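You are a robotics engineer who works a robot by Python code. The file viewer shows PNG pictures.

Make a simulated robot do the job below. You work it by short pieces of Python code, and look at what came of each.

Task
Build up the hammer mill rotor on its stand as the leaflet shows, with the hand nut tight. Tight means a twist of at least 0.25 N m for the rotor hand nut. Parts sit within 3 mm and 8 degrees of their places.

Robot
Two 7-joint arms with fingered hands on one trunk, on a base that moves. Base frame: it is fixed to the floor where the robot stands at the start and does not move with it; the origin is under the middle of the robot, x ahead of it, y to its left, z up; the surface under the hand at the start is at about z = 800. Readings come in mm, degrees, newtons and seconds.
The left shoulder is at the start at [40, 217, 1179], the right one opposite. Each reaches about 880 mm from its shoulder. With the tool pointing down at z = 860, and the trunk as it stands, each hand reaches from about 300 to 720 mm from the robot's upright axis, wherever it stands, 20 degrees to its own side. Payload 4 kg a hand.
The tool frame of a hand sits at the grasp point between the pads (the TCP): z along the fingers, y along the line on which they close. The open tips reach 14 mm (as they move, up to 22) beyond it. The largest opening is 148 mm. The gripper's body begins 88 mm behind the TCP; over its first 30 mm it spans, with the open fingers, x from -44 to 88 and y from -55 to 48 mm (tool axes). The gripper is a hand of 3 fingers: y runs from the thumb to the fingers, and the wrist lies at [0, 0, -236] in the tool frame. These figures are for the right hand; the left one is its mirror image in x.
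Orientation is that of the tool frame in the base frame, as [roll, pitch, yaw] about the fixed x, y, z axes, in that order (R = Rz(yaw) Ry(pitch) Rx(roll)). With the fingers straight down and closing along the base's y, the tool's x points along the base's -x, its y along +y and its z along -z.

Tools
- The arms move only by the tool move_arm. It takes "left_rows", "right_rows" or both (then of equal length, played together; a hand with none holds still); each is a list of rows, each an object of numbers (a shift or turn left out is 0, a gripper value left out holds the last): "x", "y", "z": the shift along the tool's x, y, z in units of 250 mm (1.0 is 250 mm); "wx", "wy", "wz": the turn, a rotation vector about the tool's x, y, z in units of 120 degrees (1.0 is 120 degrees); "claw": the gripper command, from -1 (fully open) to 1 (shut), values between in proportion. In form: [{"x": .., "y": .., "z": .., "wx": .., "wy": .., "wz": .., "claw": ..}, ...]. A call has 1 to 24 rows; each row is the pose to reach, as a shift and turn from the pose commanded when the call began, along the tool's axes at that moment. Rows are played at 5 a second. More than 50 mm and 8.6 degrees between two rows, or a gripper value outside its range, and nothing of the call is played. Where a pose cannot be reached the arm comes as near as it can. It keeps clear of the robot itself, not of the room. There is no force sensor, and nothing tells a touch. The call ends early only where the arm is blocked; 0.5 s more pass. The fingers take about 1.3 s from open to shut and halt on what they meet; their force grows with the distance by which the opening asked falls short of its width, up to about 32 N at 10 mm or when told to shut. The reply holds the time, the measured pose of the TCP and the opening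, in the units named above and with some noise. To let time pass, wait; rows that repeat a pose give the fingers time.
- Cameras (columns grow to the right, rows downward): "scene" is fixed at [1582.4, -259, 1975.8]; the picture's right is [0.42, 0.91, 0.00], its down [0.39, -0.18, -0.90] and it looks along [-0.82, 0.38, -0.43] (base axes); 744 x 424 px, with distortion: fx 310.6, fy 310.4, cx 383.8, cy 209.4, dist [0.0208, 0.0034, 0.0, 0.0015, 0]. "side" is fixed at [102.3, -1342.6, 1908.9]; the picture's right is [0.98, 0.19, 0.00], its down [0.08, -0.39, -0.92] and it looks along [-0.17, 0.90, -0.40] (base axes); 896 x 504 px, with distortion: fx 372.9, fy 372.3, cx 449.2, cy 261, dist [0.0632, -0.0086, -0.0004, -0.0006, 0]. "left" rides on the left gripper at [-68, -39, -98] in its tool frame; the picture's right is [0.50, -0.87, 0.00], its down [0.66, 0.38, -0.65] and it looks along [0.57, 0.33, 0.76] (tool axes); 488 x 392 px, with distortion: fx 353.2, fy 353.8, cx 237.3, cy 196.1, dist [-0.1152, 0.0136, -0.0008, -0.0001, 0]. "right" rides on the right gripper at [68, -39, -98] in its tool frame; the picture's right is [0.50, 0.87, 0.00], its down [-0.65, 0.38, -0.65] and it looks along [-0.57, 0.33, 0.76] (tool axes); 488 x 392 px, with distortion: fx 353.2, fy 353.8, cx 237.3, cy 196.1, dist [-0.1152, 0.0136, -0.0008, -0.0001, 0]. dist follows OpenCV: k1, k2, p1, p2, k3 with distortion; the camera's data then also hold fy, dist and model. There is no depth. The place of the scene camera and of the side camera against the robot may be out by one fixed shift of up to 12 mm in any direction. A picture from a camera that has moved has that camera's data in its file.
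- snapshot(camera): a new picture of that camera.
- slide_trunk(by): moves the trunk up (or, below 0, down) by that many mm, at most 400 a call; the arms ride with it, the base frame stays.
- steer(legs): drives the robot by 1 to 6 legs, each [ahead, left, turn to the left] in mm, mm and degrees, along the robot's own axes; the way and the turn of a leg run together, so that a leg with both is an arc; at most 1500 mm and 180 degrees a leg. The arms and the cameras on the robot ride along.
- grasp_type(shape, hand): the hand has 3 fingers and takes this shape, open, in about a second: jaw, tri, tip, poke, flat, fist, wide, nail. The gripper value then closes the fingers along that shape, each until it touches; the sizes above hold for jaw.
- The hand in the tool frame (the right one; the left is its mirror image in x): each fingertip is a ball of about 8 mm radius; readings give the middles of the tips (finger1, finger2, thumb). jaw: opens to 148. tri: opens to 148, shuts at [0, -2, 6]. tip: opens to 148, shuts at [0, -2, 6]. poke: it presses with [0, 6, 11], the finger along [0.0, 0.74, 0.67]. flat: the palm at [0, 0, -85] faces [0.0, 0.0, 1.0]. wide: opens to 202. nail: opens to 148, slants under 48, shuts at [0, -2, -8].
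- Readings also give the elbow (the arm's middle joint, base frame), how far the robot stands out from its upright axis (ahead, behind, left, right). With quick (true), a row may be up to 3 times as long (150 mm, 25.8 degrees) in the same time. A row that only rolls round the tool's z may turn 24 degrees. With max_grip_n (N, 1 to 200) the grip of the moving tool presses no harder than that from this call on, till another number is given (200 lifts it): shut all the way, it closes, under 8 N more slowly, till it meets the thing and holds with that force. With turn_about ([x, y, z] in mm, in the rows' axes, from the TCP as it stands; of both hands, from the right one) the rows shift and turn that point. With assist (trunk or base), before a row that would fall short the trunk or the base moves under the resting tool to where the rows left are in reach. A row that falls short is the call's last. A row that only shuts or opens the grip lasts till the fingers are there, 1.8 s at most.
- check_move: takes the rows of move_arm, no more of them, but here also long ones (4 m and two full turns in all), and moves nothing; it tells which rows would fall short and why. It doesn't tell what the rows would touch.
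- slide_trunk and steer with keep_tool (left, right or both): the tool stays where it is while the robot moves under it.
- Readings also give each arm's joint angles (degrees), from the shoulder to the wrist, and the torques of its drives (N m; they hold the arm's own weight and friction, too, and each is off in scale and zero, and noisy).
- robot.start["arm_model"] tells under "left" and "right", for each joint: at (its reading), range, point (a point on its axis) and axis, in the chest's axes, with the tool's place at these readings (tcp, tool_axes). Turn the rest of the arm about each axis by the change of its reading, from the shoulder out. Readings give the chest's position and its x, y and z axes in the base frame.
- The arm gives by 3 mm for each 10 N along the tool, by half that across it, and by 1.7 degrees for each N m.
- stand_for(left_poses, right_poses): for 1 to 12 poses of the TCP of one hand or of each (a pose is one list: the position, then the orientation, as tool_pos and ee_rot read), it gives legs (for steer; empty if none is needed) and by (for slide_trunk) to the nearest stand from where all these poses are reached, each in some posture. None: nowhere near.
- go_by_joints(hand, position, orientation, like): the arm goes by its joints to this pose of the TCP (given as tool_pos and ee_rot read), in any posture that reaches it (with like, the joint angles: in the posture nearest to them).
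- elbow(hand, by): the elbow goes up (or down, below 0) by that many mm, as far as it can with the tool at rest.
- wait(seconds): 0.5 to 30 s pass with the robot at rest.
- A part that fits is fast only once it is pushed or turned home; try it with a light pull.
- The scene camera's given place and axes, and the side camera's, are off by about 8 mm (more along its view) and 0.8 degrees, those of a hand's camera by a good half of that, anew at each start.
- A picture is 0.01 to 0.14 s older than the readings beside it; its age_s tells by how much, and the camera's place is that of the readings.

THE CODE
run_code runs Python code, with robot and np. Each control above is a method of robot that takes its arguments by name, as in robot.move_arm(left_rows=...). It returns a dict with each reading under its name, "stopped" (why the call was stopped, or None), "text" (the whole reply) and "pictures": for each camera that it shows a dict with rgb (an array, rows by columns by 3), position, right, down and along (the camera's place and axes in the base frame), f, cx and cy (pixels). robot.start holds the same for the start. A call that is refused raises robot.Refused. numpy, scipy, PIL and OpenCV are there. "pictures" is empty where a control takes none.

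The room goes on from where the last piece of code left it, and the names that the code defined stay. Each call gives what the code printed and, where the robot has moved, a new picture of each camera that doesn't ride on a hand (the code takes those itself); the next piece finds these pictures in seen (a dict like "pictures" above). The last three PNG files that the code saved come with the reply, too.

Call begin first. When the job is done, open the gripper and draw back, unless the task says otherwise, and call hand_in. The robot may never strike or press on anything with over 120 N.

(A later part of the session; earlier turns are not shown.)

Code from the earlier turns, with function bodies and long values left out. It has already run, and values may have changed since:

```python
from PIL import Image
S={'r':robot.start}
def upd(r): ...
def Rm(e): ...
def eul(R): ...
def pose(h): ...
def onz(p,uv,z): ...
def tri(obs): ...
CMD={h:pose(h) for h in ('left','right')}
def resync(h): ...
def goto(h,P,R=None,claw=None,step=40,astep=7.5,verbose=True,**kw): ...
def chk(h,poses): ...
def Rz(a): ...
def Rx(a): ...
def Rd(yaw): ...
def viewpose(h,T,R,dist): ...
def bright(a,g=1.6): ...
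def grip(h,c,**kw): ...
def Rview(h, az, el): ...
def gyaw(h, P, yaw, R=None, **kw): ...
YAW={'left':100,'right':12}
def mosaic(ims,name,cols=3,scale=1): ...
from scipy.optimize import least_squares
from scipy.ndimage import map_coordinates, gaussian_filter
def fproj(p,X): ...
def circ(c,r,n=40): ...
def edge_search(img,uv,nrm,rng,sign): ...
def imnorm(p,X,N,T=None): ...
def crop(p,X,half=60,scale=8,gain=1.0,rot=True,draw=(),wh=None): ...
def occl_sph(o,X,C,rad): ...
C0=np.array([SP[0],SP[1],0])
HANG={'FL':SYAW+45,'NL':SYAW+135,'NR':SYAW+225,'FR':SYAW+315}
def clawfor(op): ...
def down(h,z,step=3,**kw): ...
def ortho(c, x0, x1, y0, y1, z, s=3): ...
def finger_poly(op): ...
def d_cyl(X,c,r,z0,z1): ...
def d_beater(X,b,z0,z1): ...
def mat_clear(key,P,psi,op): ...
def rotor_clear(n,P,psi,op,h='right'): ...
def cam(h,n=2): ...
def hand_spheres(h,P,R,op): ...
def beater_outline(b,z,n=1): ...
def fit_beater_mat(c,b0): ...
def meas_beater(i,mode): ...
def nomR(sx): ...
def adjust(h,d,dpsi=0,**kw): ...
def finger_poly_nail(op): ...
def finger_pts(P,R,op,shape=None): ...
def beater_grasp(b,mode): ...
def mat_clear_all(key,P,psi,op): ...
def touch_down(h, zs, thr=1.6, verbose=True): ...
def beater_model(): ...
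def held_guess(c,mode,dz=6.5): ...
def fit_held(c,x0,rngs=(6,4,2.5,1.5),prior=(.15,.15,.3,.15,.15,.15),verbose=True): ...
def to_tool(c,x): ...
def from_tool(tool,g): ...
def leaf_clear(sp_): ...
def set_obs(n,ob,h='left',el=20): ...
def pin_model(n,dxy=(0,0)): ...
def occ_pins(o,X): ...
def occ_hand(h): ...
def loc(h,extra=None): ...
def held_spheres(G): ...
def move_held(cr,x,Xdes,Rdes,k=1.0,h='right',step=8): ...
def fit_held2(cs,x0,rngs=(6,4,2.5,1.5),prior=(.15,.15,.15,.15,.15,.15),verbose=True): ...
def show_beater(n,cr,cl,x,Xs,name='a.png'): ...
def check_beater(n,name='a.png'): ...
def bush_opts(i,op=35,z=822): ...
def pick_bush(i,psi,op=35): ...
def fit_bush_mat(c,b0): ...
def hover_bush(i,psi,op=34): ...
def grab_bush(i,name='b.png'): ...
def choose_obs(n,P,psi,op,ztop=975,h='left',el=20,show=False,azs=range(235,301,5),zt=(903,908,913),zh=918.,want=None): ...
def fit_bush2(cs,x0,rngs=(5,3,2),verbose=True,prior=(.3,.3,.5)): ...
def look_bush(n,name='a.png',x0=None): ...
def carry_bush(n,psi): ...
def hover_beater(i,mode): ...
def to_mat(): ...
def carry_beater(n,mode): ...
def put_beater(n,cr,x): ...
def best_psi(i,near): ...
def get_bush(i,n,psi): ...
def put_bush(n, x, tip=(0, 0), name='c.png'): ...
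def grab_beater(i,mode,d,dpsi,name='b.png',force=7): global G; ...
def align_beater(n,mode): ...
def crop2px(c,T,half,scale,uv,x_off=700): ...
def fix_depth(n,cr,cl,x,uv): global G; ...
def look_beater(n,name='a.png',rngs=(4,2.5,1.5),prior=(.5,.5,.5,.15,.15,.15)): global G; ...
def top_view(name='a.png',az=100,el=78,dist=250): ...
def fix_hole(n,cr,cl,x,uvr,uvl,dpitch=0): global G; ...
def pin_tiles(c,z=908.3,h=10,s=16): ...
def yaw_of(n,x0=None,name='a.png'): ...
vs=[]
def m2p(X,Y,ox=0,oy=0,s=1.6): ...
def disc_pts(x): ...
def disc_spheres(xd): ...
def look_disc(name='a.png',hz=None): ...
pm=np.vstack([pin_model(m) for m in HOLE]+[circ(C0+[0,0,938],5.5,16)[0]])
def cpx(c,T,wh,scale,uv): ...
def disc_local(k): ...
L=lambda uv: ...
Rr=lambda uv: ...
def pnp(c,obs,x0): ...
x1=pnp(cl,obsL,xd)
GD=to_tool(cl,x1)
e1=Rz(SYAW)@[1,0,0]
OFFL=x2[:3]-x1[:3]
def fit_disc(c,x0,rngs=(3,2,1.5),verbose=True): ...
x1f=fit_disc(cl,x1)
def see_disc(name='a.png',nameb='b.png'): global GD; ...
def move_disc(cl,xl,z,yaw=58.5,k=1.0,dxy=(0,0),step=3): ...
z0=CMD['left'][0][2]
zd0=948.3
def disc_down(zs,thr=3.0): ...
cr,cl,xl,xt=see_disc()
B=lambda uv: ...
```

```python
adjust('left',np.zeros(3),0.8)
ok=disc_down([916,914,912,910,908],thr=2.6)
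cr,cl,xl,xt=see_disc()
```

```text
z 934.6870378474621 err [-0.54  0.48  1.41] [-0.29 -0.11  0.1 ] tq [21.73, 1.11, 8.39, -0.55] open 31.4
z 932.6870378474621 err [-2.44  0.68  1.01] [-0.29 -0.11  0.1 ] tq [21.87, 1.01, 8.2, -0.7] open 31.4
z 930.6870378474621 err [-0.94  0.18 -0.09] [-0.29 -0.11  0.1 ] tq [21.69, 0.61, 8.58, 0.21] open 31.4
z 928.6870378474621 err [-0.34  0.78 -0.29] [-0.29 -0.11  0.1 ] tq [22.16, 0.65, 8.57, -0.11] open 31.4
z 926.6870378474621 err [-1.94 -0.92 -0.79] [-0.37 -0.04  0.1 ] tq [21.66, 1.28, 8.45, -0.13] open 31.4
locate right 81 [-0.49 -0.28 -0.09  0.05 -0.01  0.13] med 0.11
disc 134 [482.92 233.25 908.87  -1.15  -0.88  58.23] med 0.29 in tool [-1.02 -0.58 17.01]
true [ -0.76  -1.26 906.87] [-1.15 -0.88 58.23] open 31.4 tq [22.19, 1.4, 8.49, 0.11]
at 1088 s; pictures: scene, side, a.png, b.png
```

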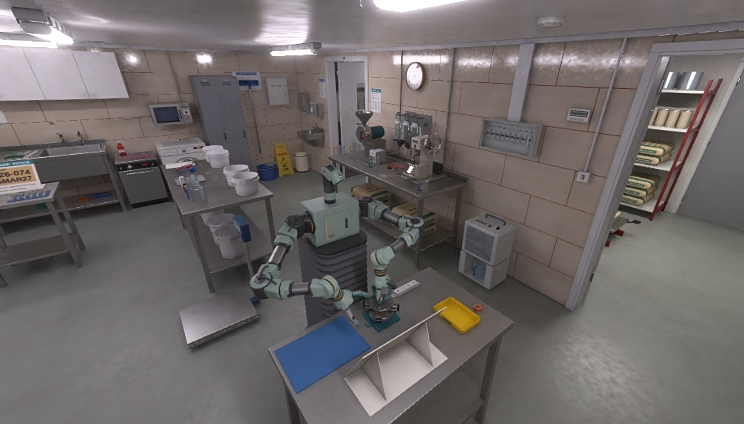

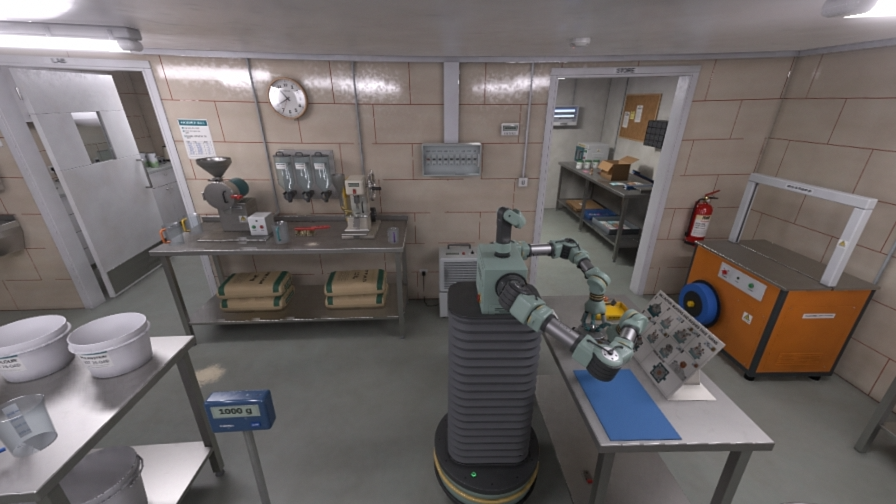

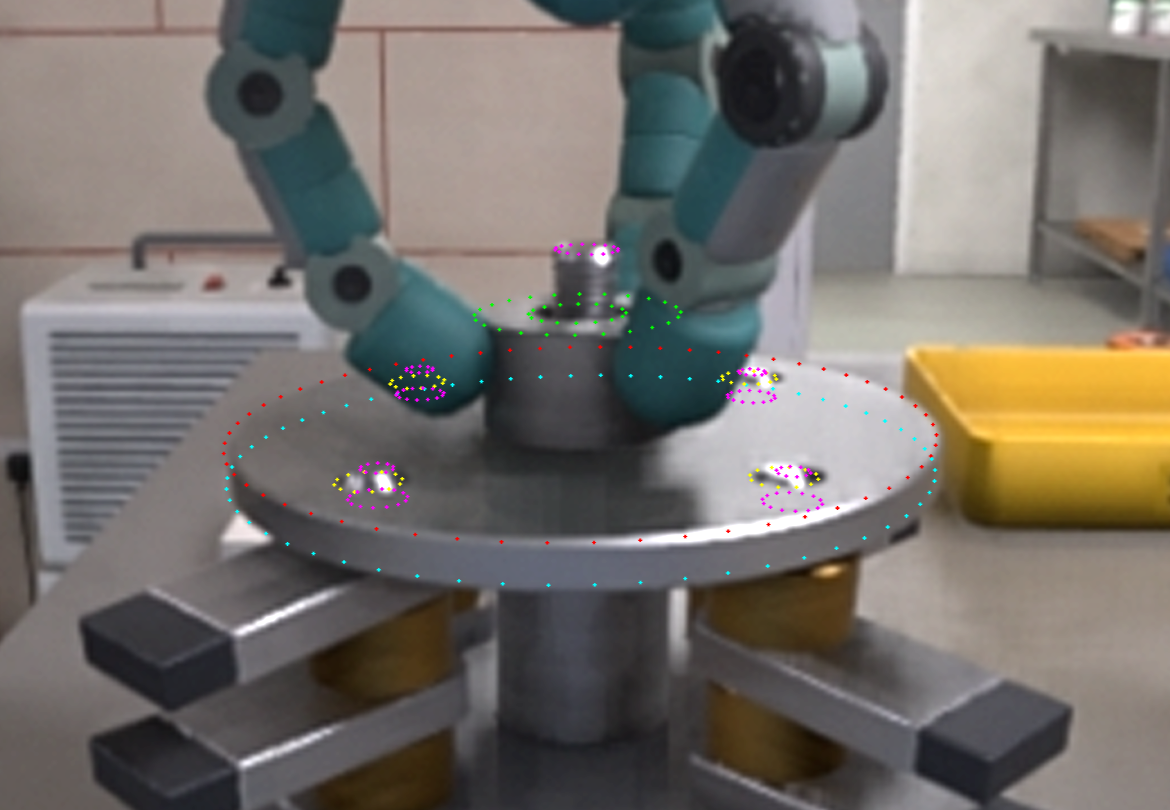

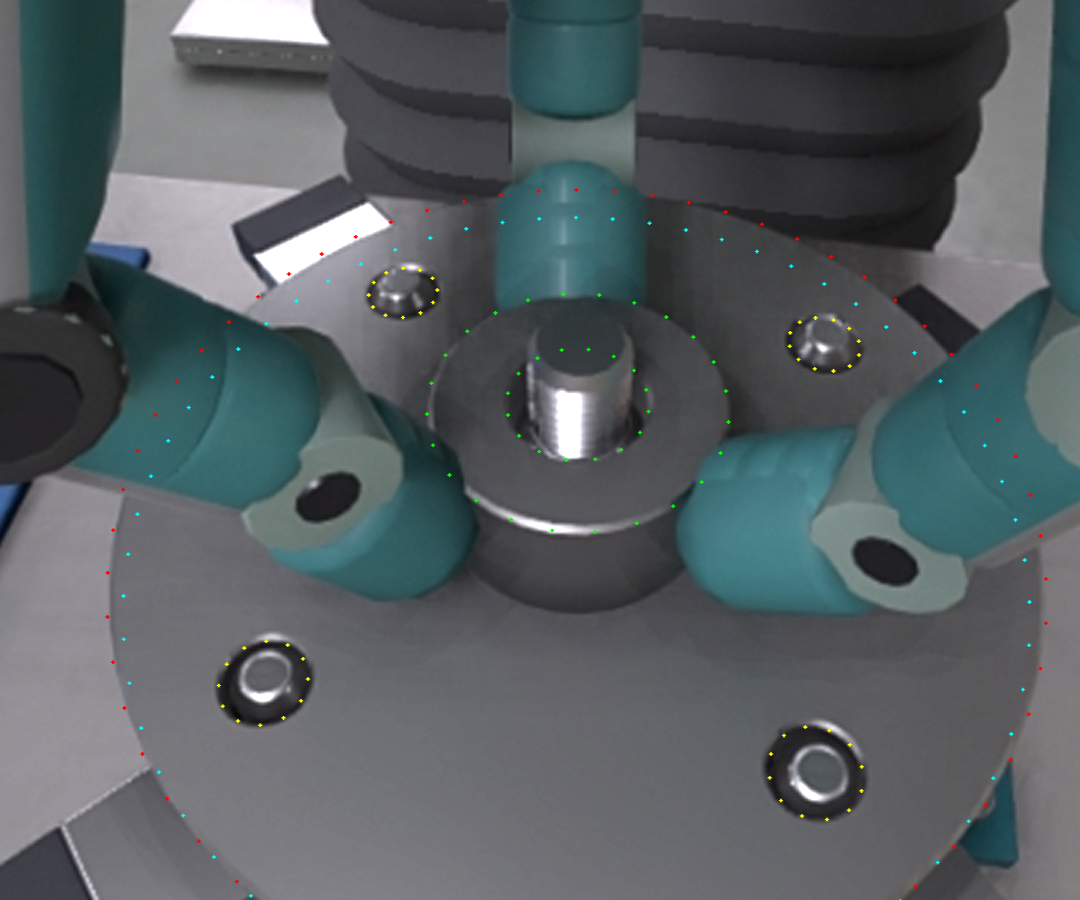

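```python
for z in (906.5,905,903.5,902,900.5):
    e=down('left',z0+z-zd0,step=1.5); t=S['r']['left_joint torques'][0]
    if t<17.3: break
cr,cl,xl,xt=see_disc()
```

```text
z 925.1870378474621 err [-0.64 -0.02 -0.19] [-0.37 -0.04  0.2 ] tq [21.69, 0.43, 8.22, -0.46] open 31.5
z 923.6870378474621 err [-0.64  1.28  2.01] [-0.23 -0.03  0.11] tq [20.84, 1.62, 7.96, -0.06] open 31.5
z 922.1870378474621 err [-0.44  1.28  3.31] [-0.43 -0.12  0.1 ] tq [20.45, 0.58, 7.28, -0.23] open 31.5
z 920.6870378474621 err [-0.44  1.38  4.51] [-0.43 -0.12  0.1 ] tq [18.35, 1.38, 6.03, 0.32] open 31.5
z 919.1870378474621 err [-0.24  0.18  3.91] [-0.43 -0.12  0.1 ] tq [16.54, 1.09, 5.01, -0.23] open 31.5
locate right 79 [-0.47 -0.26 -0.03  0.05 -0.04  0.18] med 0.12
disc 135 [483.58 234.23 907.85  -0.04  -0.18  58.35] med 0.25 in tool [-0.91 -0.43 16.03]
true [ -0.1   -0.29 905.85] [-0.04 -0.18 58.35] open 31.8 tq [16.91, 1.08, 4.54, 0.15]
at 1091 s; pictures: scene, side, a.png, b.png
```

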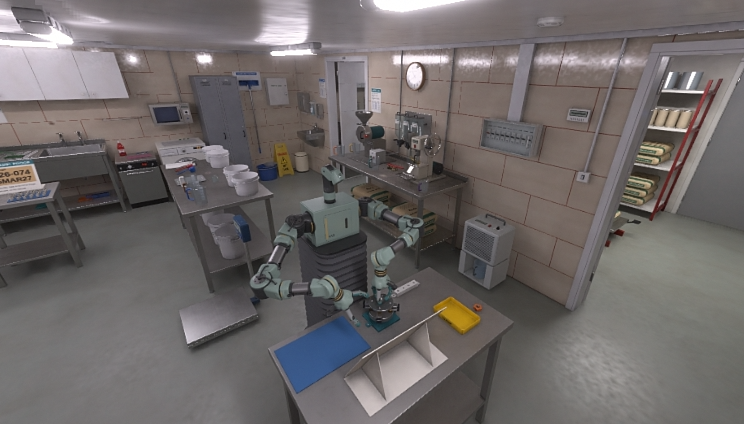

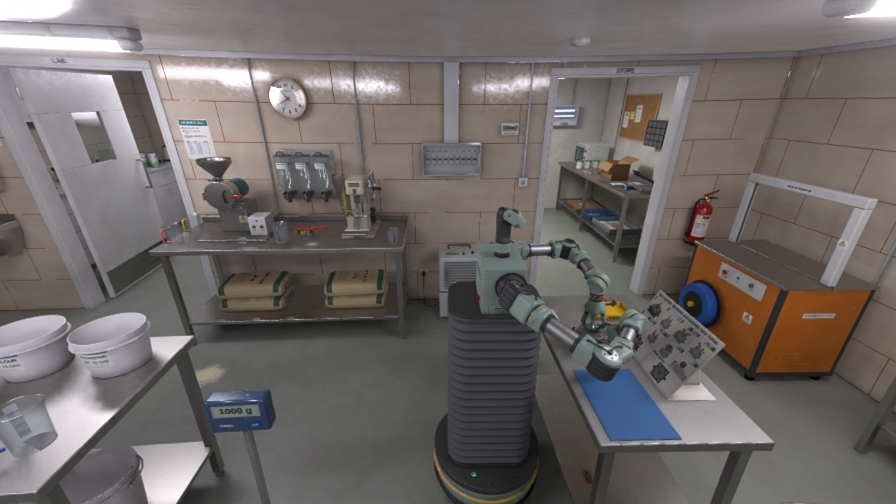

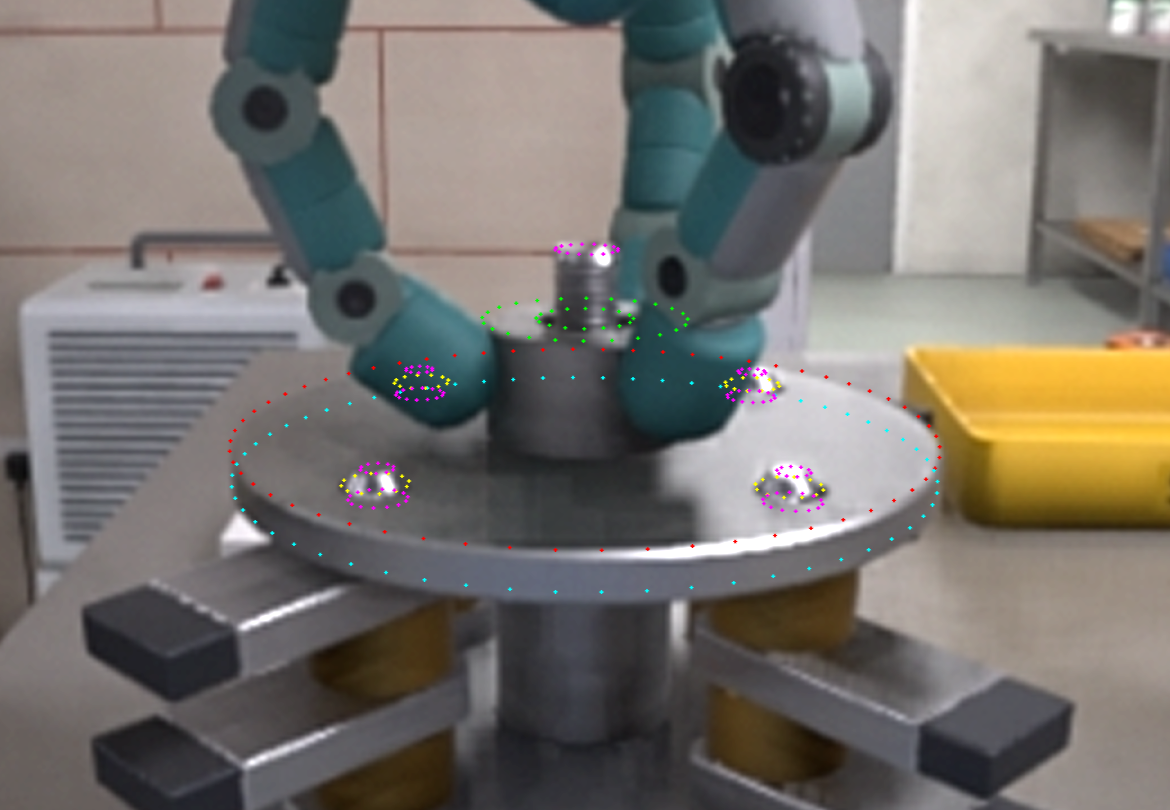

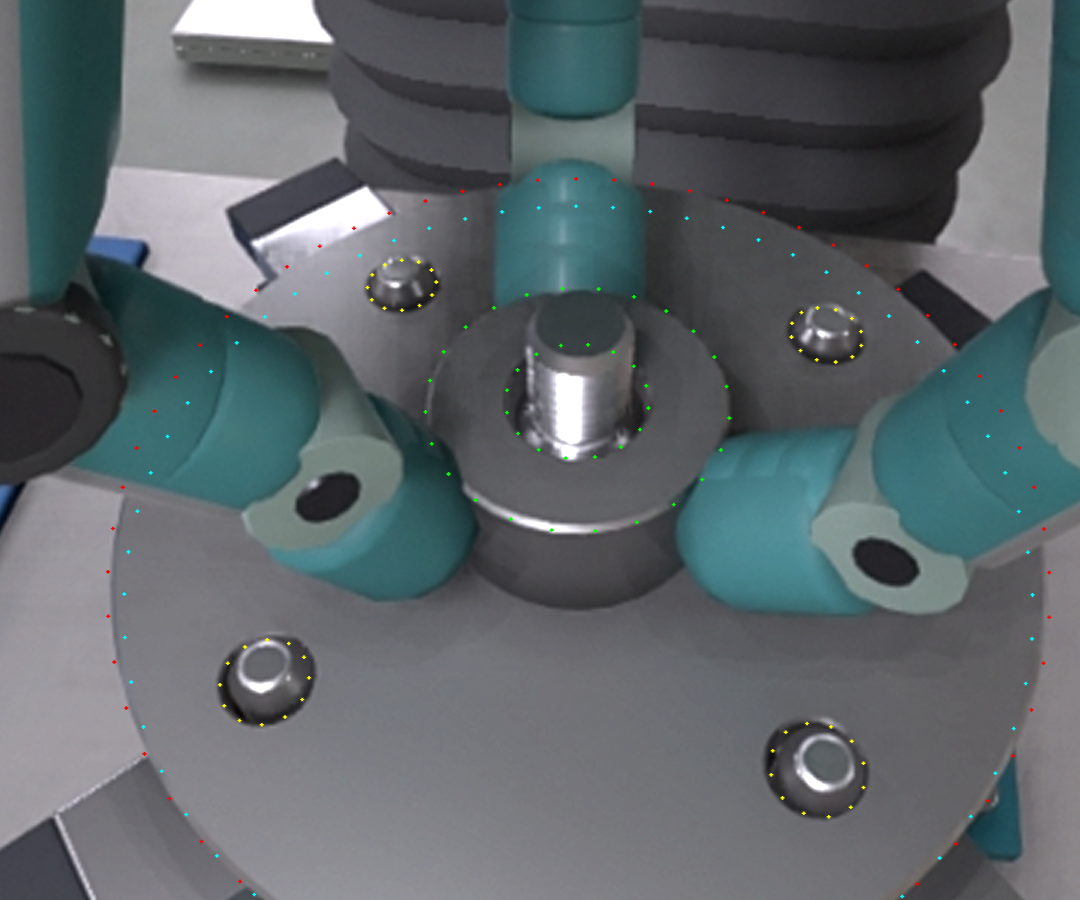

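```python
down('left',CMD['left'][0][2]+2.5,step=1.5)
grip('left',clawfor(52)); down('left',CMD['left'][0][2]+20,step=5); goto('left',C0+[0,0,1000],step=15)
upd(robot.wait(seconds=0.5)); cr=loc('right',disc_spheres(np.r_[C0[:2],905.3,0,0,59]))
mosaic([crop(cr,C0+[0,0,895],wh=(130,90),scale=4.5,gain=1.4,draw=disc_pts(np.r_[C0[:2],905.3,0,0,59]))],'a.png',1)
Xn=np.ravel(onz(vs[2],m2p(668,742,0,627),826)); print('nut',Xn)
for psi in (0,45,90,135):
    print(psi,chk('left',[(Xn*[1,1,0]+[0,0,900],Rd(psi)),(Xn*[1,1,0]+[0,0,822],Rd(psi))]))
print(robot.stand_for(left_poses=[[Xn[0],Xn[1],822,180,0,-135],[Xn[0],Xn[1],900,180,0,-135]])['text'])
print(S['r']['text'])
```

```text
z 921.6870378474621 err [-0.14  0.08  1.41] [-0.29 -0.11  0.1 ] tq [19.34, 0.49, 5.93, -0.52] open 32.4
z 941.6870378474621 err [-0.24 -0.22  0.81] [-0.29 -0.11  0.1 ] tq [19.23, 1.55, 6.45, -0.2] open 51.2
left at [ 482.8  232.1 1001.1] [-178.4    1.5 -127.8] err [ 0.06 -0.42  1.1 ] [-0.29 -0.11  0.1 ] open 51.2 q [  97.   17.  -97.  101. -118.  101.    2.]
locate right 78 [-0.76 -0.45 -0.16  0.02 -0.    0.2 ] med 0.15
nut [637.08 727.92 826.  ]
0 left hand would fall short: row 1, 2 (row 1: the arm is stretched; short by 124.0 mm and 12.0 degrees; no clear posture reaches the last pose from here; it does with the base 200.0 mm ahead and 0.0 to the left; with assist the robot looks for a place from which the rows are in reach)
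left fingertips at the last pose, as now bent (base frame): [[666.0, 744.0, 815.0], [607.0, 745.0, 815.0], [636.0, 694.0, 815.0]]
45 left hand would fall short: row 1, 2 (row 1: the arm is stretched; short by 123.0 mm and 1.0 degrees; no clear posture reaches the last pose from here; it does with the base 200.0 mm ahead and 0.0 to the left; with assist the robot looks for a place from which the rows are in reach)
left fingertips at the last pose, as now bent (base frame): [[646.0, 760.0, 815.0], [604.0, 719.0, 815.0], [660.0, 704.0, 815.0]]
90 left hand would fall short: row 1, 2 (row 1: the arm is stretched; short by 123.0 mm and 9.0 degrees; no clear posture reaches the last pose from here; it does with the base 200.0 mm ahead and 0.0 to the left; with assist the robot looks for a place from which the rows are in reach)
left fingertips at the last pose, as now bent (base frame): [[620.0, 758.0, 815.0], [619.0, 699.0, 815.0], [670.0, 728.0, 815.0]]
135 left hand would fall short: row 1, 2 (row 1: the arm is stretched; short by 123.0 mm and 19.0 degrees; no clear posture reaches the last pose from here; it does with the base 200.0 mm ahead and 0.0 to the left; with assist the robot looks for a place from which the rows are in reach)
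left fingertips at the last pose, as now bent (base frame): [[604.0, 738.0, 815.0], [645.0, 695.0, 815.0], [660.0, 752.0, 815.0]]
legs: [[0.0, 375.0, 0.0], [0.0, 0.0, -60.0]]
by: -100.0
time_s: 1096.0
left_tool_pos: [483.0, 232.2, 1001.1]
left_ee_rot: [-178.5, 1.5, -127.8]
left_opening: 51.2
left_shape: tri
left_fingertips: [[-29.8, 15.6, 5.6], [28.9, 16.1, 5.4], [-0.1, -33.5, 6.0]]
left_joint angles: [97.1, 17.4, -96.7, 101.0, -117.7, 100.7, 2.1]
left_joint torques: [18.41, 0.88, 6.18, -0.7, -0.07, -0.04, -0.04]
left_elbow: [346.8, 482.3, 1262.2]
right_tool_pos: [519.4, 84.2, 947.2]
right_ee_rot: [160.6, 29.9, -111.2]
right_opening: 134.7
right_shape: tri
right_fingertips: [[65.8, 37.9, 6.1], [-65.2, 38.4, 6.5], [0.3, -76.3, 6.2]]
right_joint angles: [65.9, 47.7, -70.0, 104.6, -105.8, 80.8, 55.0]
right_joint torques: [14.53, 2.96, 6.26, 1.27, 0.27, -0.18, -0.23]
right_elbow: [407.7, -287.8, 1124.4]
trunk travel left (down, up): [-396.0, 109.0]
robot x, y, heading: [26.6, 108.6, 12.2]
stands out: [577.0, 276.0, 354.0, 544.0]
chest position: [31.6, 110.0, 1222.2]
chest axes: [[0.9776, 0.2105, -0.0047], [-0.2105, 0.9776, 0.001], [0.0048, 0.0, 1.0]]
at 1096 s; pictures: scene, side, a.png
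```

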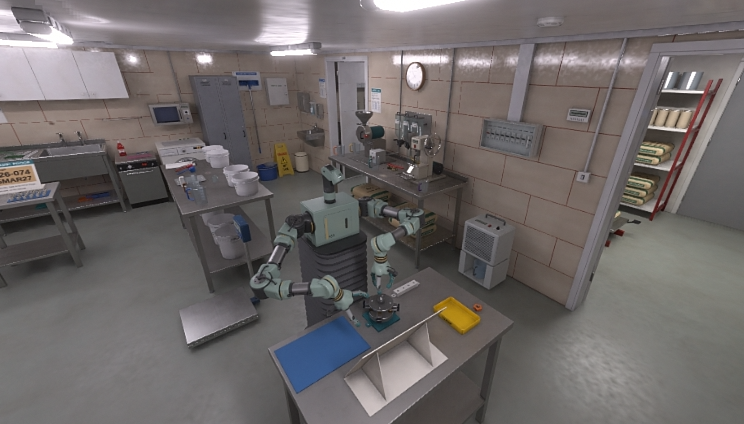

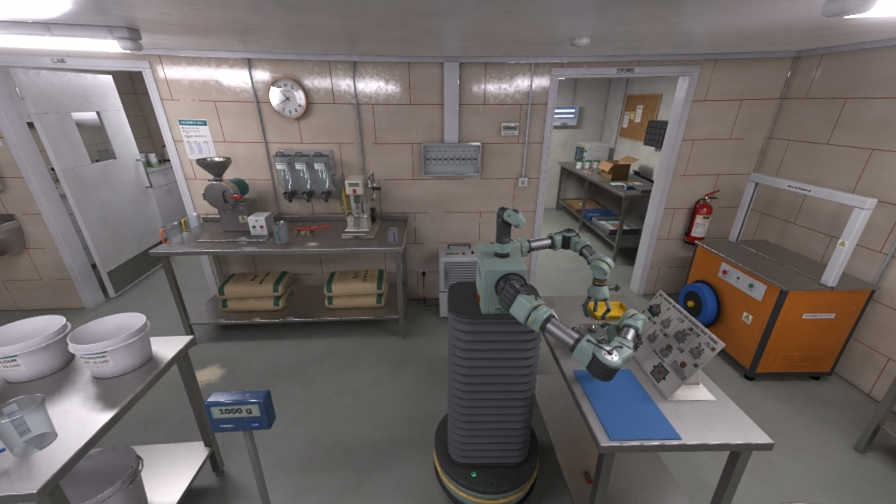

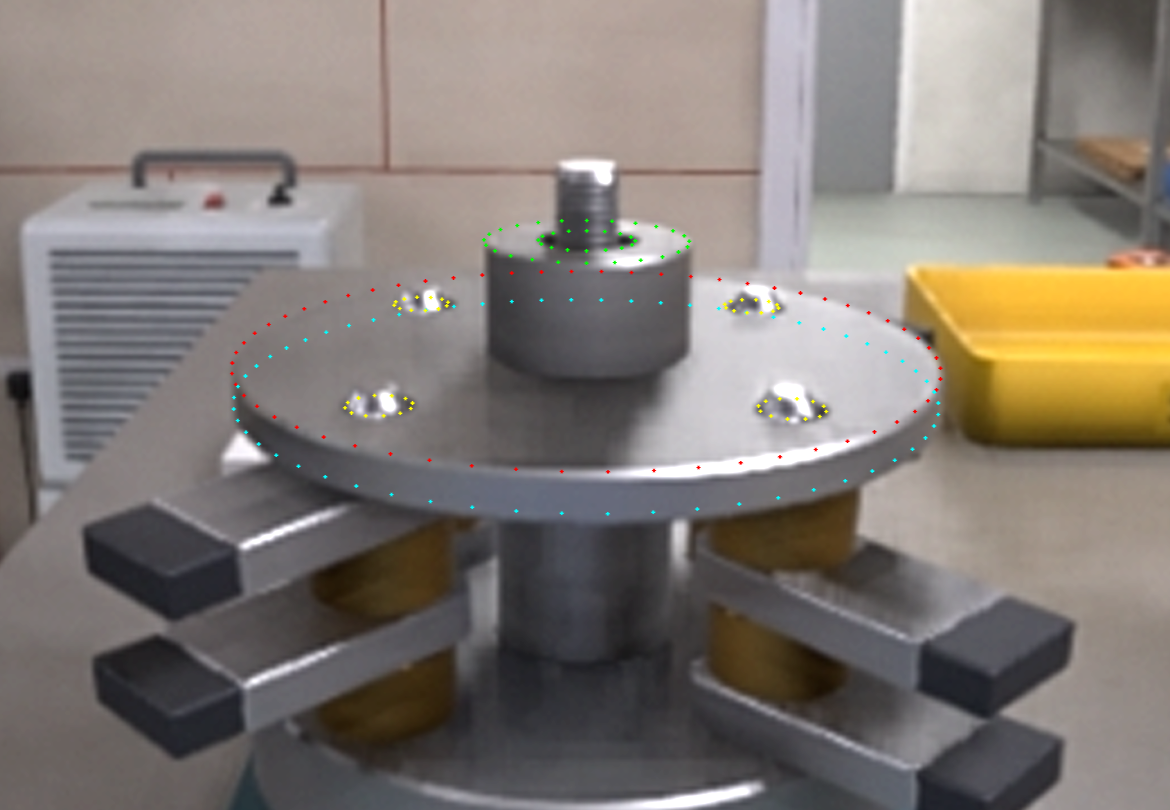

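```python
P=CMD['right'][0]; goto('right',[P[0],P[1]-60,990],verbose=False); gyaw('right',[440,-60,1040],74)
gyaw('left',[420,420,1030],45)
# table's near edge and left edge from the earlier left-hand pictures
v=vs[1]
for uv in [(885,146),(1000,78),(1125,8),(1250,95),(1400,203),(1530,297)]: print(np.ravel(onz(v,m2p(*uv,780),803)))
print('dehumidifier',np.ravel(onz(seen['scene'],np.array([487,291.]),0)),np.ravel(onz(seen['scene'],np.array([459,272.]),0)))
print(S['r']['stands out'])
```

```text
right at [ 439.5  -57.4 1039.4] [ 180.     0.2 -105.9] err [-0.5  2.6 -0.6] [ 0.19 -0.05  0.1 ] open 134.7 q [  93.   57.  -81.  132. -123.  120.   62.]
left at [ 419.5  418.9 1030.3] [-179.8   -0.1 -135. ] err [-0.5 -1.1  0.3] [-0.21 -0.07  0.  ] open 51.2 q [ 105.   47. -102.  114. -113.  102.  -23.]
[245.  520.7 803. ]
[225.96 600.59 803.  ]
[200.92 700.89 803.  ]
[318.56 726.87 803.  ]
[427.24 752.41 803.  ]
[505.18 773.62 803.  ]
dehumidifier [-128.9  1609.89    0.  ] [-478.43 1550.9     0.  ]
[559.0, 276.0, 530.0, 575.0]
at 1102 s; pictures: scene, side
```

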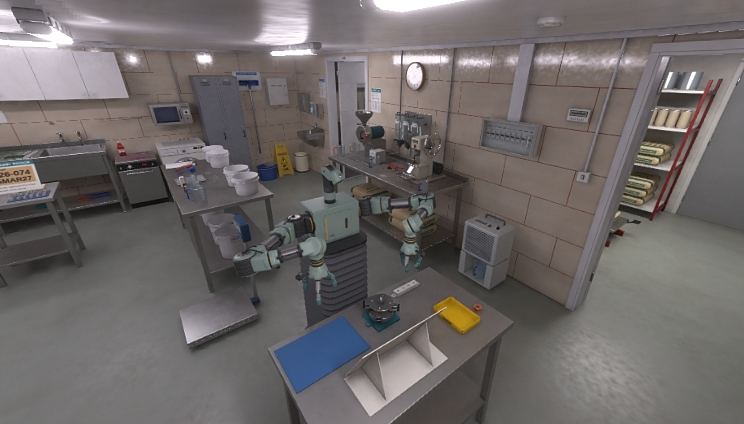

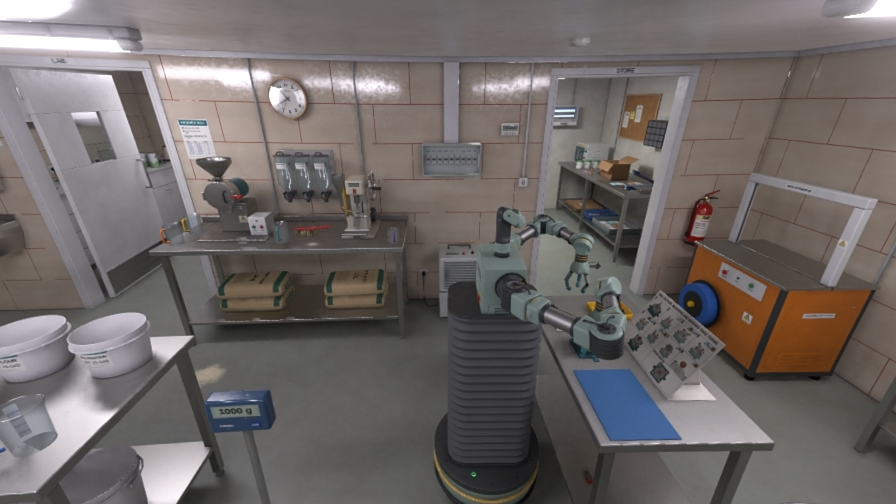

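```python
r=upd(robot.steer(legs=[[-22,345,0]])); print(r['stopped'],r['robot x, y, heading'])
if not r['stopped']:
    r=upd(robot.steer(legs=[[0,0,-45]])); print(r['stopped'],r['robot x, y, heading'])
for h in ('left','right'):
    resync(h); ps=(eul(CMD[h][1])[2]+180); YAW[h]=YAW[h]-45+((ps-(YAW[h]-45)+180)%360-180); print(h,CMD[h][0],YAW[h])
for psi in (-45,0,45,90):
    print(psi,chk('left',[(Xn*[1,1,0]+[0,0,900],Rd(psi)),(Xn*[1,1,0]+[0,0,822],Rd(psi))]))
print(chk('left',[(C0+[0,0,990],Rd(0)),(C0+[0,0,945],Rd(0))]))
```

```text
None [-71.1, 451.1, 12.4]
None [-71.1, 450.4, -31.8]
left [ 426.5  397.5 1031.3] 0.9000000000000057
right [ 112.2   41.  1037.9] 29.900000000000006
-45 every row is in reach
left fingertips at the last pose, as now bent (base frame): [[671.0, 717.0, 814.0], [630.0, 760.0, 814.0], [615.0, 703.0, 814.0]]
0 every row is in reach
left fingertips at the last pose, as now bent (base frame): [[669.0, 743.0, 814.0], [610.0, 744.0, 814.0], [639.0, 693.0, 814.0]]
45 every row is in reach
left fingertips at the last pose, as now bent (base frame): [[649.0, 760.0, 814.0], [606.0, 719.0, 814.0], [663.0, 703.0, 814.0]]
90 every row is in reach
left fingertips at the last pose, as now bent (base frame): [[623.0, 757.0, 814.0], [622.0, 698.0, 814.0], [673.0, 727.0, 814.0]]
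every row is in reach
left fingertips at the last pose, as now bent (base frame): [[514.0, 248.0, 938.0], [455.0, 249.0, 938.0], [484.0, 198.0, 938.0]]
at 1107 s; pictures: scene, side
```

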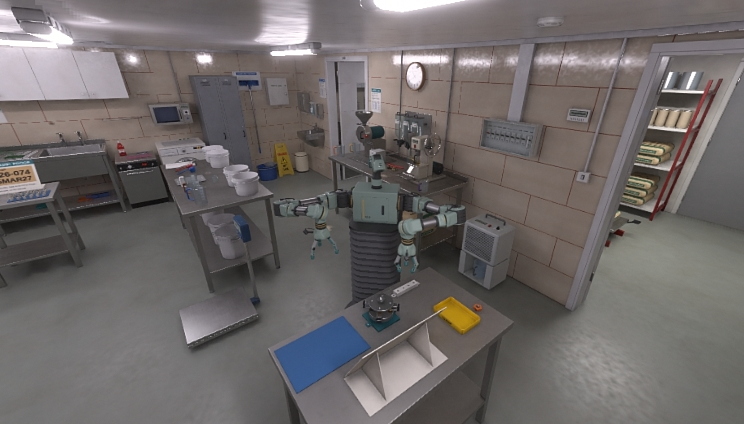

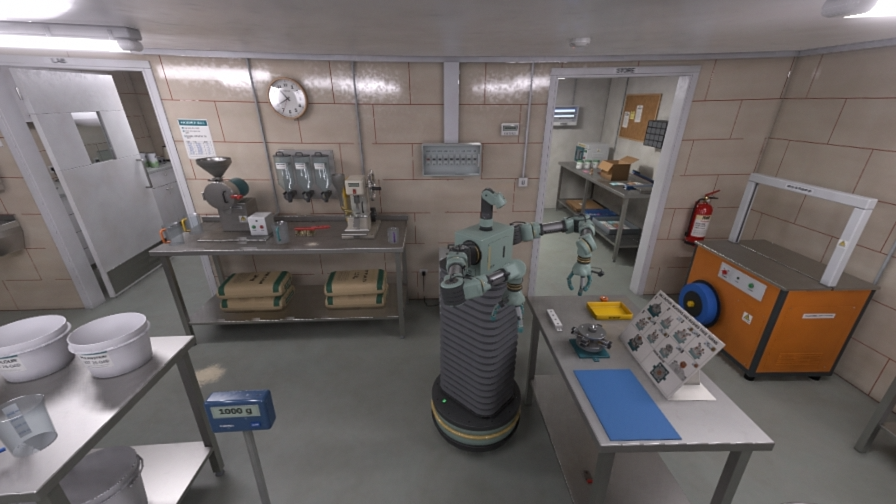

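```python
grip('left',clawfor(110))
N0=np.array([637,728,818.]); vn=[]
for az,el,dist in [(130,62,215),(70,50,220),(35,28,290)]:
    R=Rview('left',az,el); P=viewpose('left',N0,R,dist); t=chk('left',[(P,R)]); print(P,t)
    if 'short' in t: continue
    if not vn: gyaw('left',[P[0],P[1],1000],az-150,verbose=False)
    gyaw('left',P,az-150,R); upd(robot.wait(seconds=0.5)); vn.append(cam('left'))
mosaic([crop(v,N0,60,6,1.3) for v in vn]+[crop(vn[0],[244,196],wh=(244,196),scale=1.45,gain=1.2)],'a.png',2)
```

```text
[666.53 692.39 894.91] every row is in reach
left fingertips at the last pose, as now bent (base frame): [[730.0, 702.0, 894.0], [630.0, 737.0, 873.0], [647.0, 632.0, 894.0]]
left at [669.7 694.6 891.2] [-173.6   11.1  160.7] err [ 3.17  2.21 -3.71] [ 0.06 -0.06  0.09] open 108.8 q [  86.   71. -105.   66.  -97.   71. -107.]
[614.7  667.52 887.45] every row is in reach
left fingertips at the last pose, as now bent (base frame): [[656.0, 619.0, 880.0], [638.0, 725.0, 879.0], [554.0, 656.0, 880.0]]
left at [616.2 666.4 885. ] [-179.4    1.   100.1] err [ 1.5  -1.12 -2.45] [-0.34  0.14  0.09] open 108.8 q [  91.   69. -111.   76. -107.   83. -156.]
[515.93 643.57 891.1 ] every row is in reach
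left fingertips at the last pose, as now bent (base frame): [[526.0, 583.0, 872.0], [568.0, 677.0, 906.0], [464.0, 672.0, 872.0]]
left at [516.9 642.2 889.6] [168.9 -18.   66.9] err [ 0.97 -1.37 -1.5 ] [-0.28 -0.01  0.09] open 108.8 q [  97.   75. -122.  120. -149.   92. -147.]
Traceback (most recent call last):
  File "code121", line 8, in <module>
    mosaic([crop(v,N0,60,6,1.3) for v in vn]+[crop(vn[0],[244,196],wh=(244,196),scale=1.45,gain=1.2)],'a.png',2)
    ~~~~~~^^^^^^^^^^^^^^^^^^^^^^^^^^^^^^^^^^^^^^^^^^^^^^^^^^^^^^^^^^^^^^^^^^^^^^^^^^^^^^^^^^^^^^^^^^^^^^^^^^^^^^
  File "code13", line 8, in mosaic
    for i,a in enumerate(ims): M[i//cols*h:i//cols*h+h,i%cols*w:i%cols*w+w]=a
                               ~^^^^^^^^^^^^^^^^^^^^^^^^^^^^^^^^^^^^^^^^^^^
ValueError: could not broadcast input array from shape (568,707,3) into shape (720,720,3)
at 1120 s; pictures: scene, side
```

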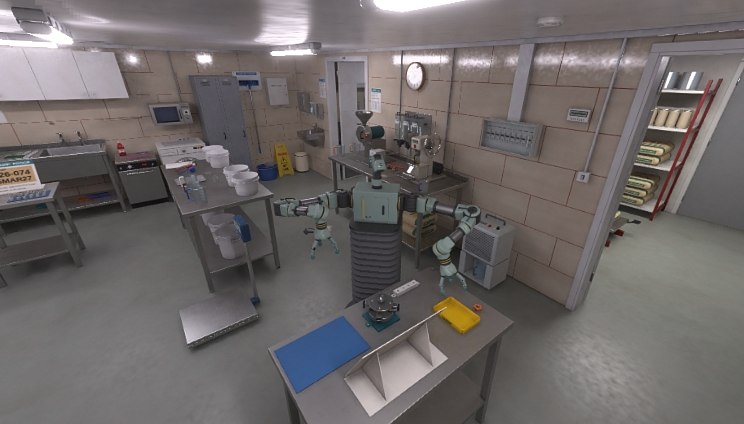

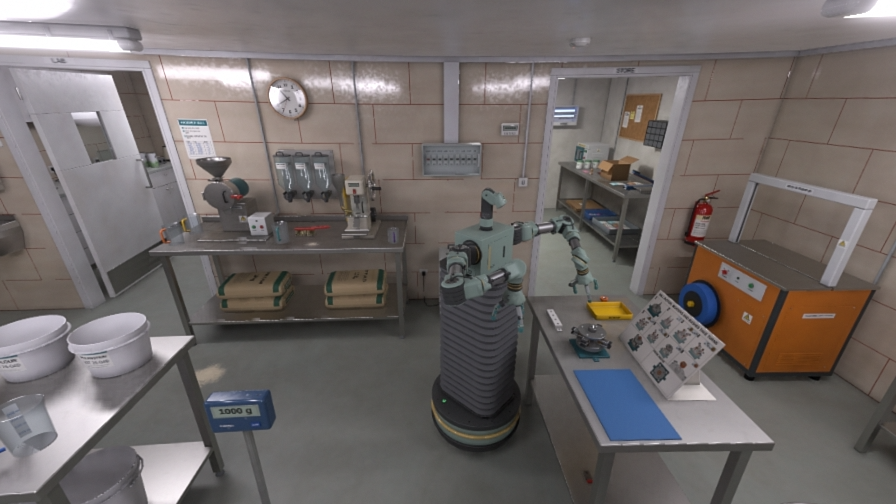

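```python
mosaic([crop(v,N0,60,6,1.3) for v in vn]+[crop(vn[0],[244,196],240,1.5,1.2)],'a.png',2)
```

```text
at 1120 s; pictures: a.png
```

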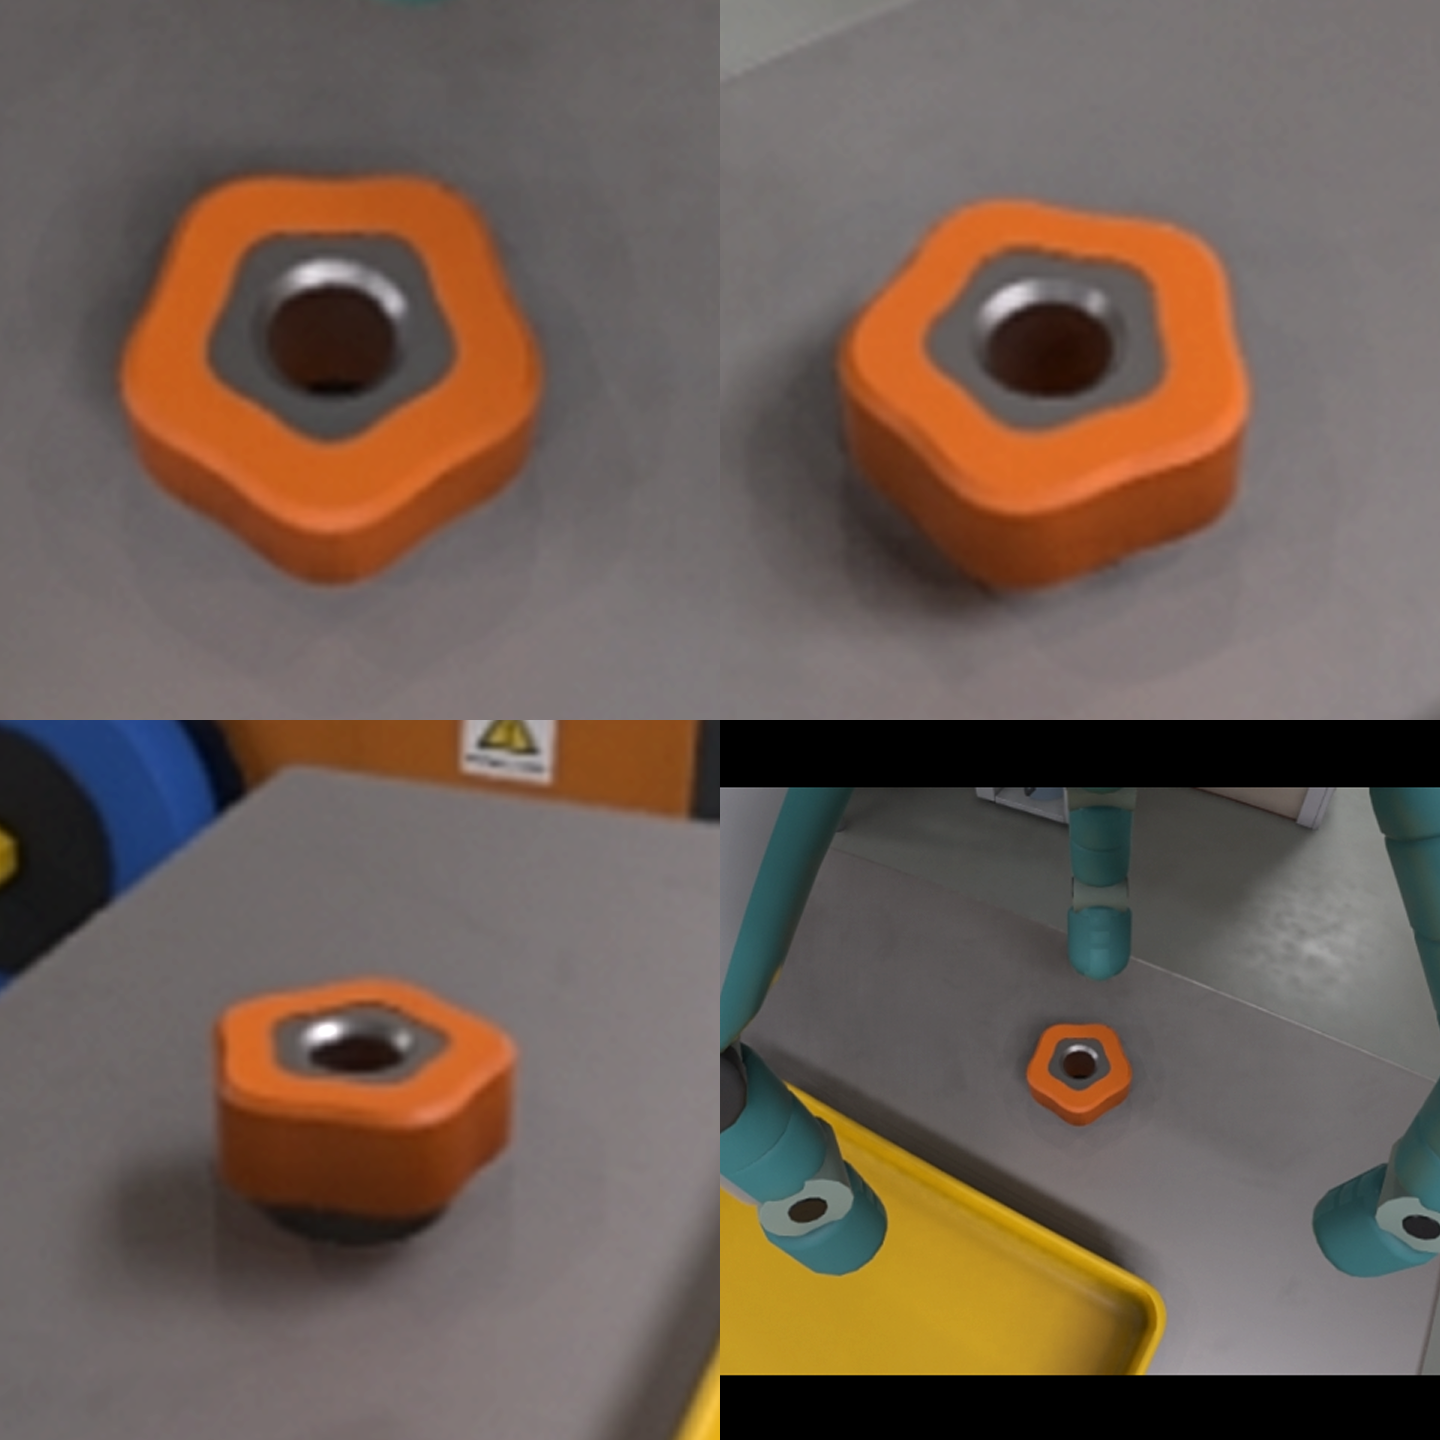

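```python
uvs=[cpx(v,N0,(60,60),6,uv) for v,uv in zip(vn,[(332,330),(328,338),(358,326)])]
Nc,e=tri(list(zip(vn,uvs))); print(Nc,e)
def nut_outline(x,dz=0,n=60,r0=19.8,a=1.5):
    t=np.arange(n)*2*np.pi/n; r=r0+a*np.cos(5*t); return np.array(x[:3])+np.c_[r*np.cos(t),r*np.sin(t),np.full(n,dz)]@Rm(x[3:]).T
def nut_pts(x):
    R=Rm(x[3:]); f=lambda M: np.array(x[:3])+M@R.T
    return [(nut_outline(x,-1),(0,255,0)),(nut_outline(x,-16),(0,255,255)),(f(circ([0,0,0],8,20)[0]),(255,255,0)),(f(circ([0,0,-24],14,30)[0]),(255,0,255))]
xn=np.r_[Nc,0,0,130+180]
a=ortho(vn[0],Nc[0]-30,Nc[0]+30,Nc[1]-30,Nc[1]+30,Nc[2]-0.5,12)
mosaic([crop(v,N0,60,6,1.3,draw=nut_pts(xn)) for v in vn]+[bright(a,1.3)],'a.png',2)
v=vn[0]
for uv in [(790,1085),(960,1180),(1150,1280)]:
    X=np.ravel(onz(v,cpx(v,[244,196],(240,240),1.5,(uv[0]-720,uv[1]-720)),835)); print(X,np.linalg.norm((X-Nc)[:2]))
```

```text
[634.07 726.59 824.34] [array([0.6, 1.3]), array([-1.7,  0.1]), array([ 0.2, -0.6])]
[561.4 642.  835. ] 111.51281345016294
[638.62 660.53 835.  ] 66.20857356776256
[707.62 677.07 835.  ] 88.6681928373361
at 1120 s; pictures: a.png
```

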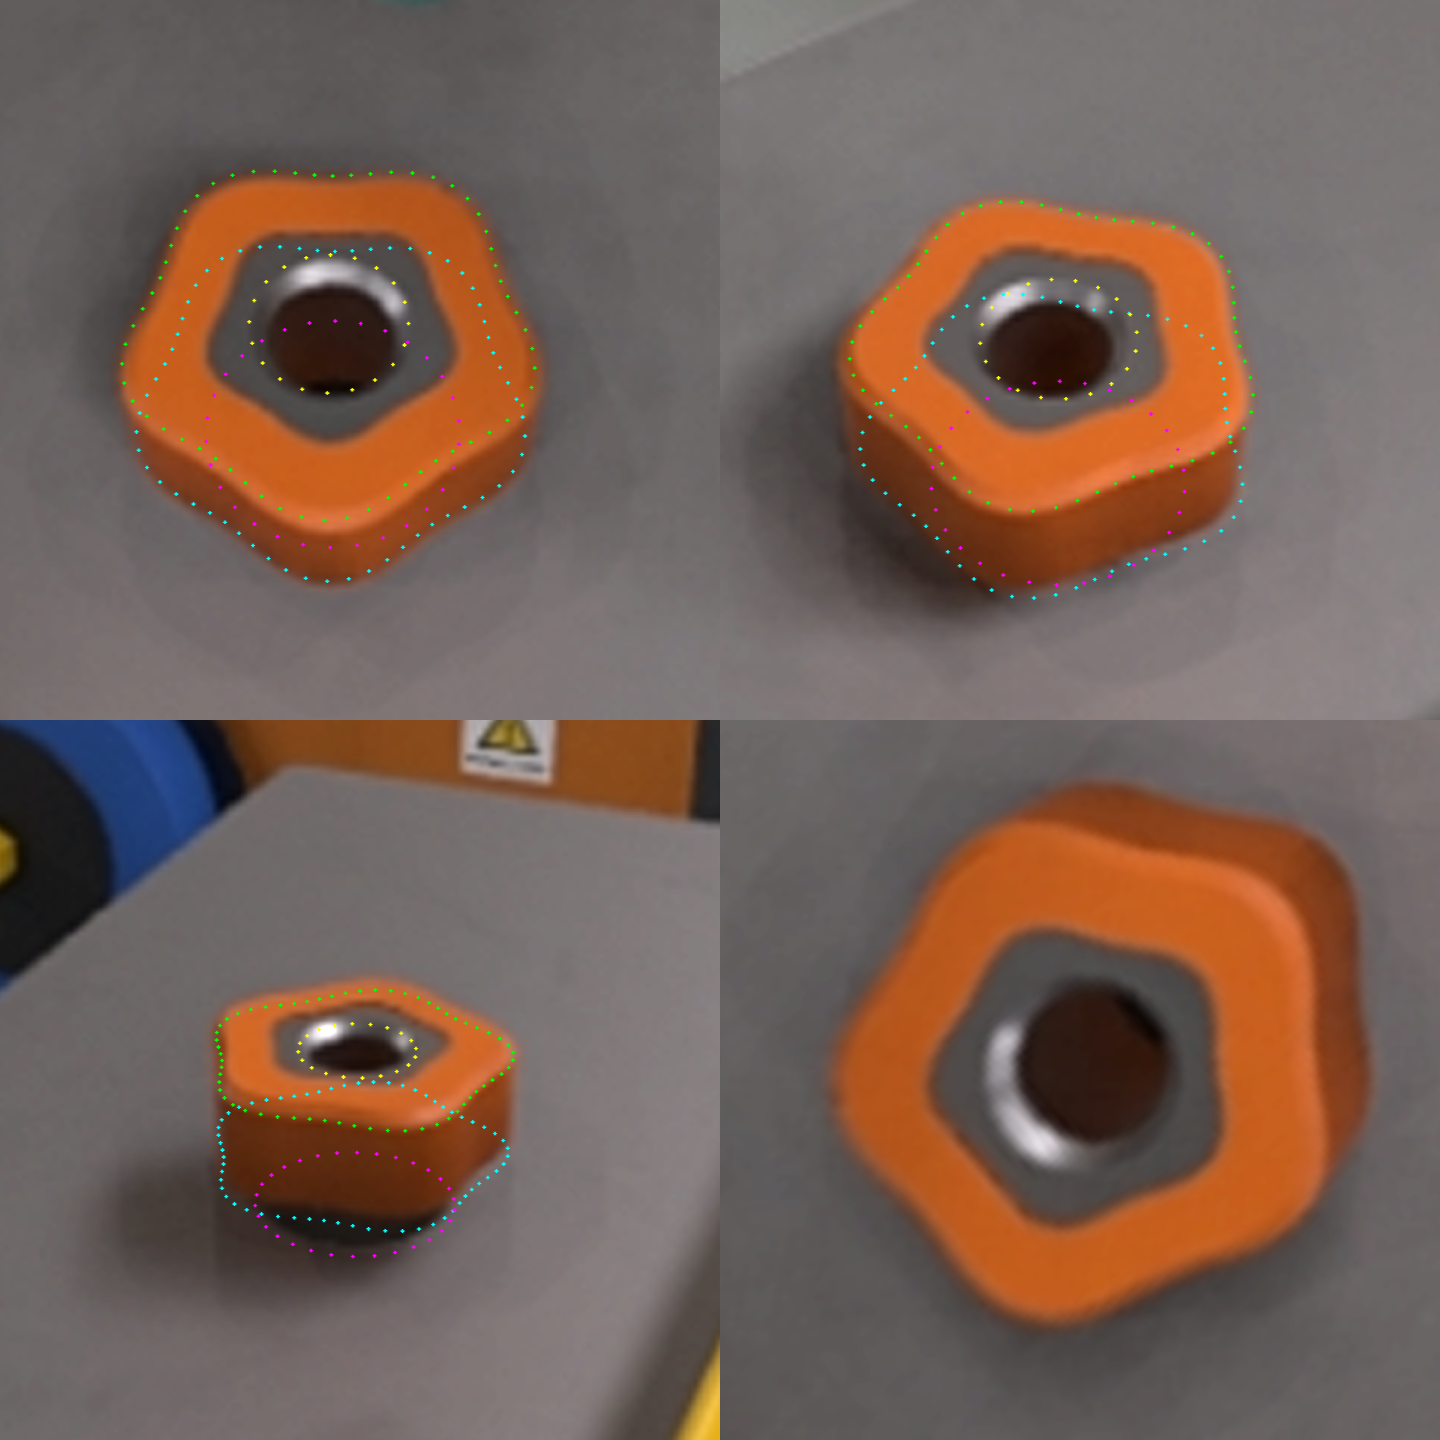

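```python
P=CMD['left'][0]; goto('left',[P[0],P[1],930],verbose=False)
gyaw('left',[Nc[0],Nc[1],920],52,claw=clawfor(56),verbose=False); goto('left',[Nc[0],Nc[1],856],step=12); upd(robot.wait(seconds=0.5))
def orange(c): a=c['rgb'].astype(float); return gaussian_filter(a[...,0]-a[...,2],0.7)
def fit_nut(c,x0,rngs=(8,5,3,1.5),prior=(.2,.2,.5,1.5,1.5,.1),verbose=True):
    img=orange(c); x0=np.array(x0,float); x=x0.copy(); F=finger_pts(*c['tool'],c['op'],'tri') if c['h']=='left' else finger_pts(*pose('left'),S['r']['left_opening'],'tri')
    t=np.arange(60)*2*np.pi/60
    def ring(r0,a,dz):
        r=r0+a*np.cos(5*t); dr=-5*a*np.sin(5*t); M=np.c_[r*np.cos(t),r*np.sin(t),0*t+dz]; N=np.c_[r*np.cos(t)+dr*np.sin(t),r*np.sin(t)-dr*np.cos(t),0*t]; return M,N/np.linalg.norm(N,axis=1)[:,None]
    Mt,Nt=ring(19.7,1.5,-0.8); Mb,Nb=ring(19.7,1.5,-15.3); Mi,Ni=ring(11.7,0.95,0)
    for rng in rngs:
        R=Rm(x[3:]); v=R.T@(c['position']-x[:3]); v=v[:2]/np.linalg.norm(v[:2]); far=Nt[:,:2]@v<-0.15; near=Nb[:,:2]@v>0.35
        M=np.vstack([Mt[far],Mb[near],Mi[::2]]); N=np.vstack([Nt[far],Nb[near],-Ni[::2]])
        X=x[:3]+M@R.T; uv,n_=imnorm(c,X,N@R.T); e,g=edge_search(img,uv,n_,rng,-1); ok=(g>7)&~occl_sph(c['position'],X,F,10.5)
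        s=least_squares(lambda x:np.r_[np.sum((fproj(c,x[:3]+M[ok]@Rm(x[3:]).T)-e[ok])*n_[ok],1),(x-x0)*prior],x,loss='soft_l1',f_scale=0.6); x=s.x
    if verbose: print('nut',ok.sum(),x,'med',np.median(np.abs(s.fun)).round(2),'in tool',to_tool(c,x)[0])
    return x,X[ok]
c=cam('left'); xn,Xe=fit_nut(c,np.r_[Nc[:2],825,0,0,310]); print(c['tool'][0])
Image.fromarray(crop(c,[244,220],wh=(200,160),scale=3,gain=1.3,draw=[(Xe,(0,255,0))])).save('a.png')
```

```text
left at [635.3 724.6 852.3] [ 179.7    0.  -127.9] err [ 1.23 -1.99 -3.7 ] [0.18 0.24 0.1 ] open 56.6 q [  73.   69.  -92.   64. -112.   85.  -37.]
nut 86 [635.35 726.24 826.01   0.01   0.08 310.59] med 0.3 in tool [-0.55  1.94 26.99]
[636.61 724.61 853.  ]
at 1129 s; pictures: scene, side, a.png
```

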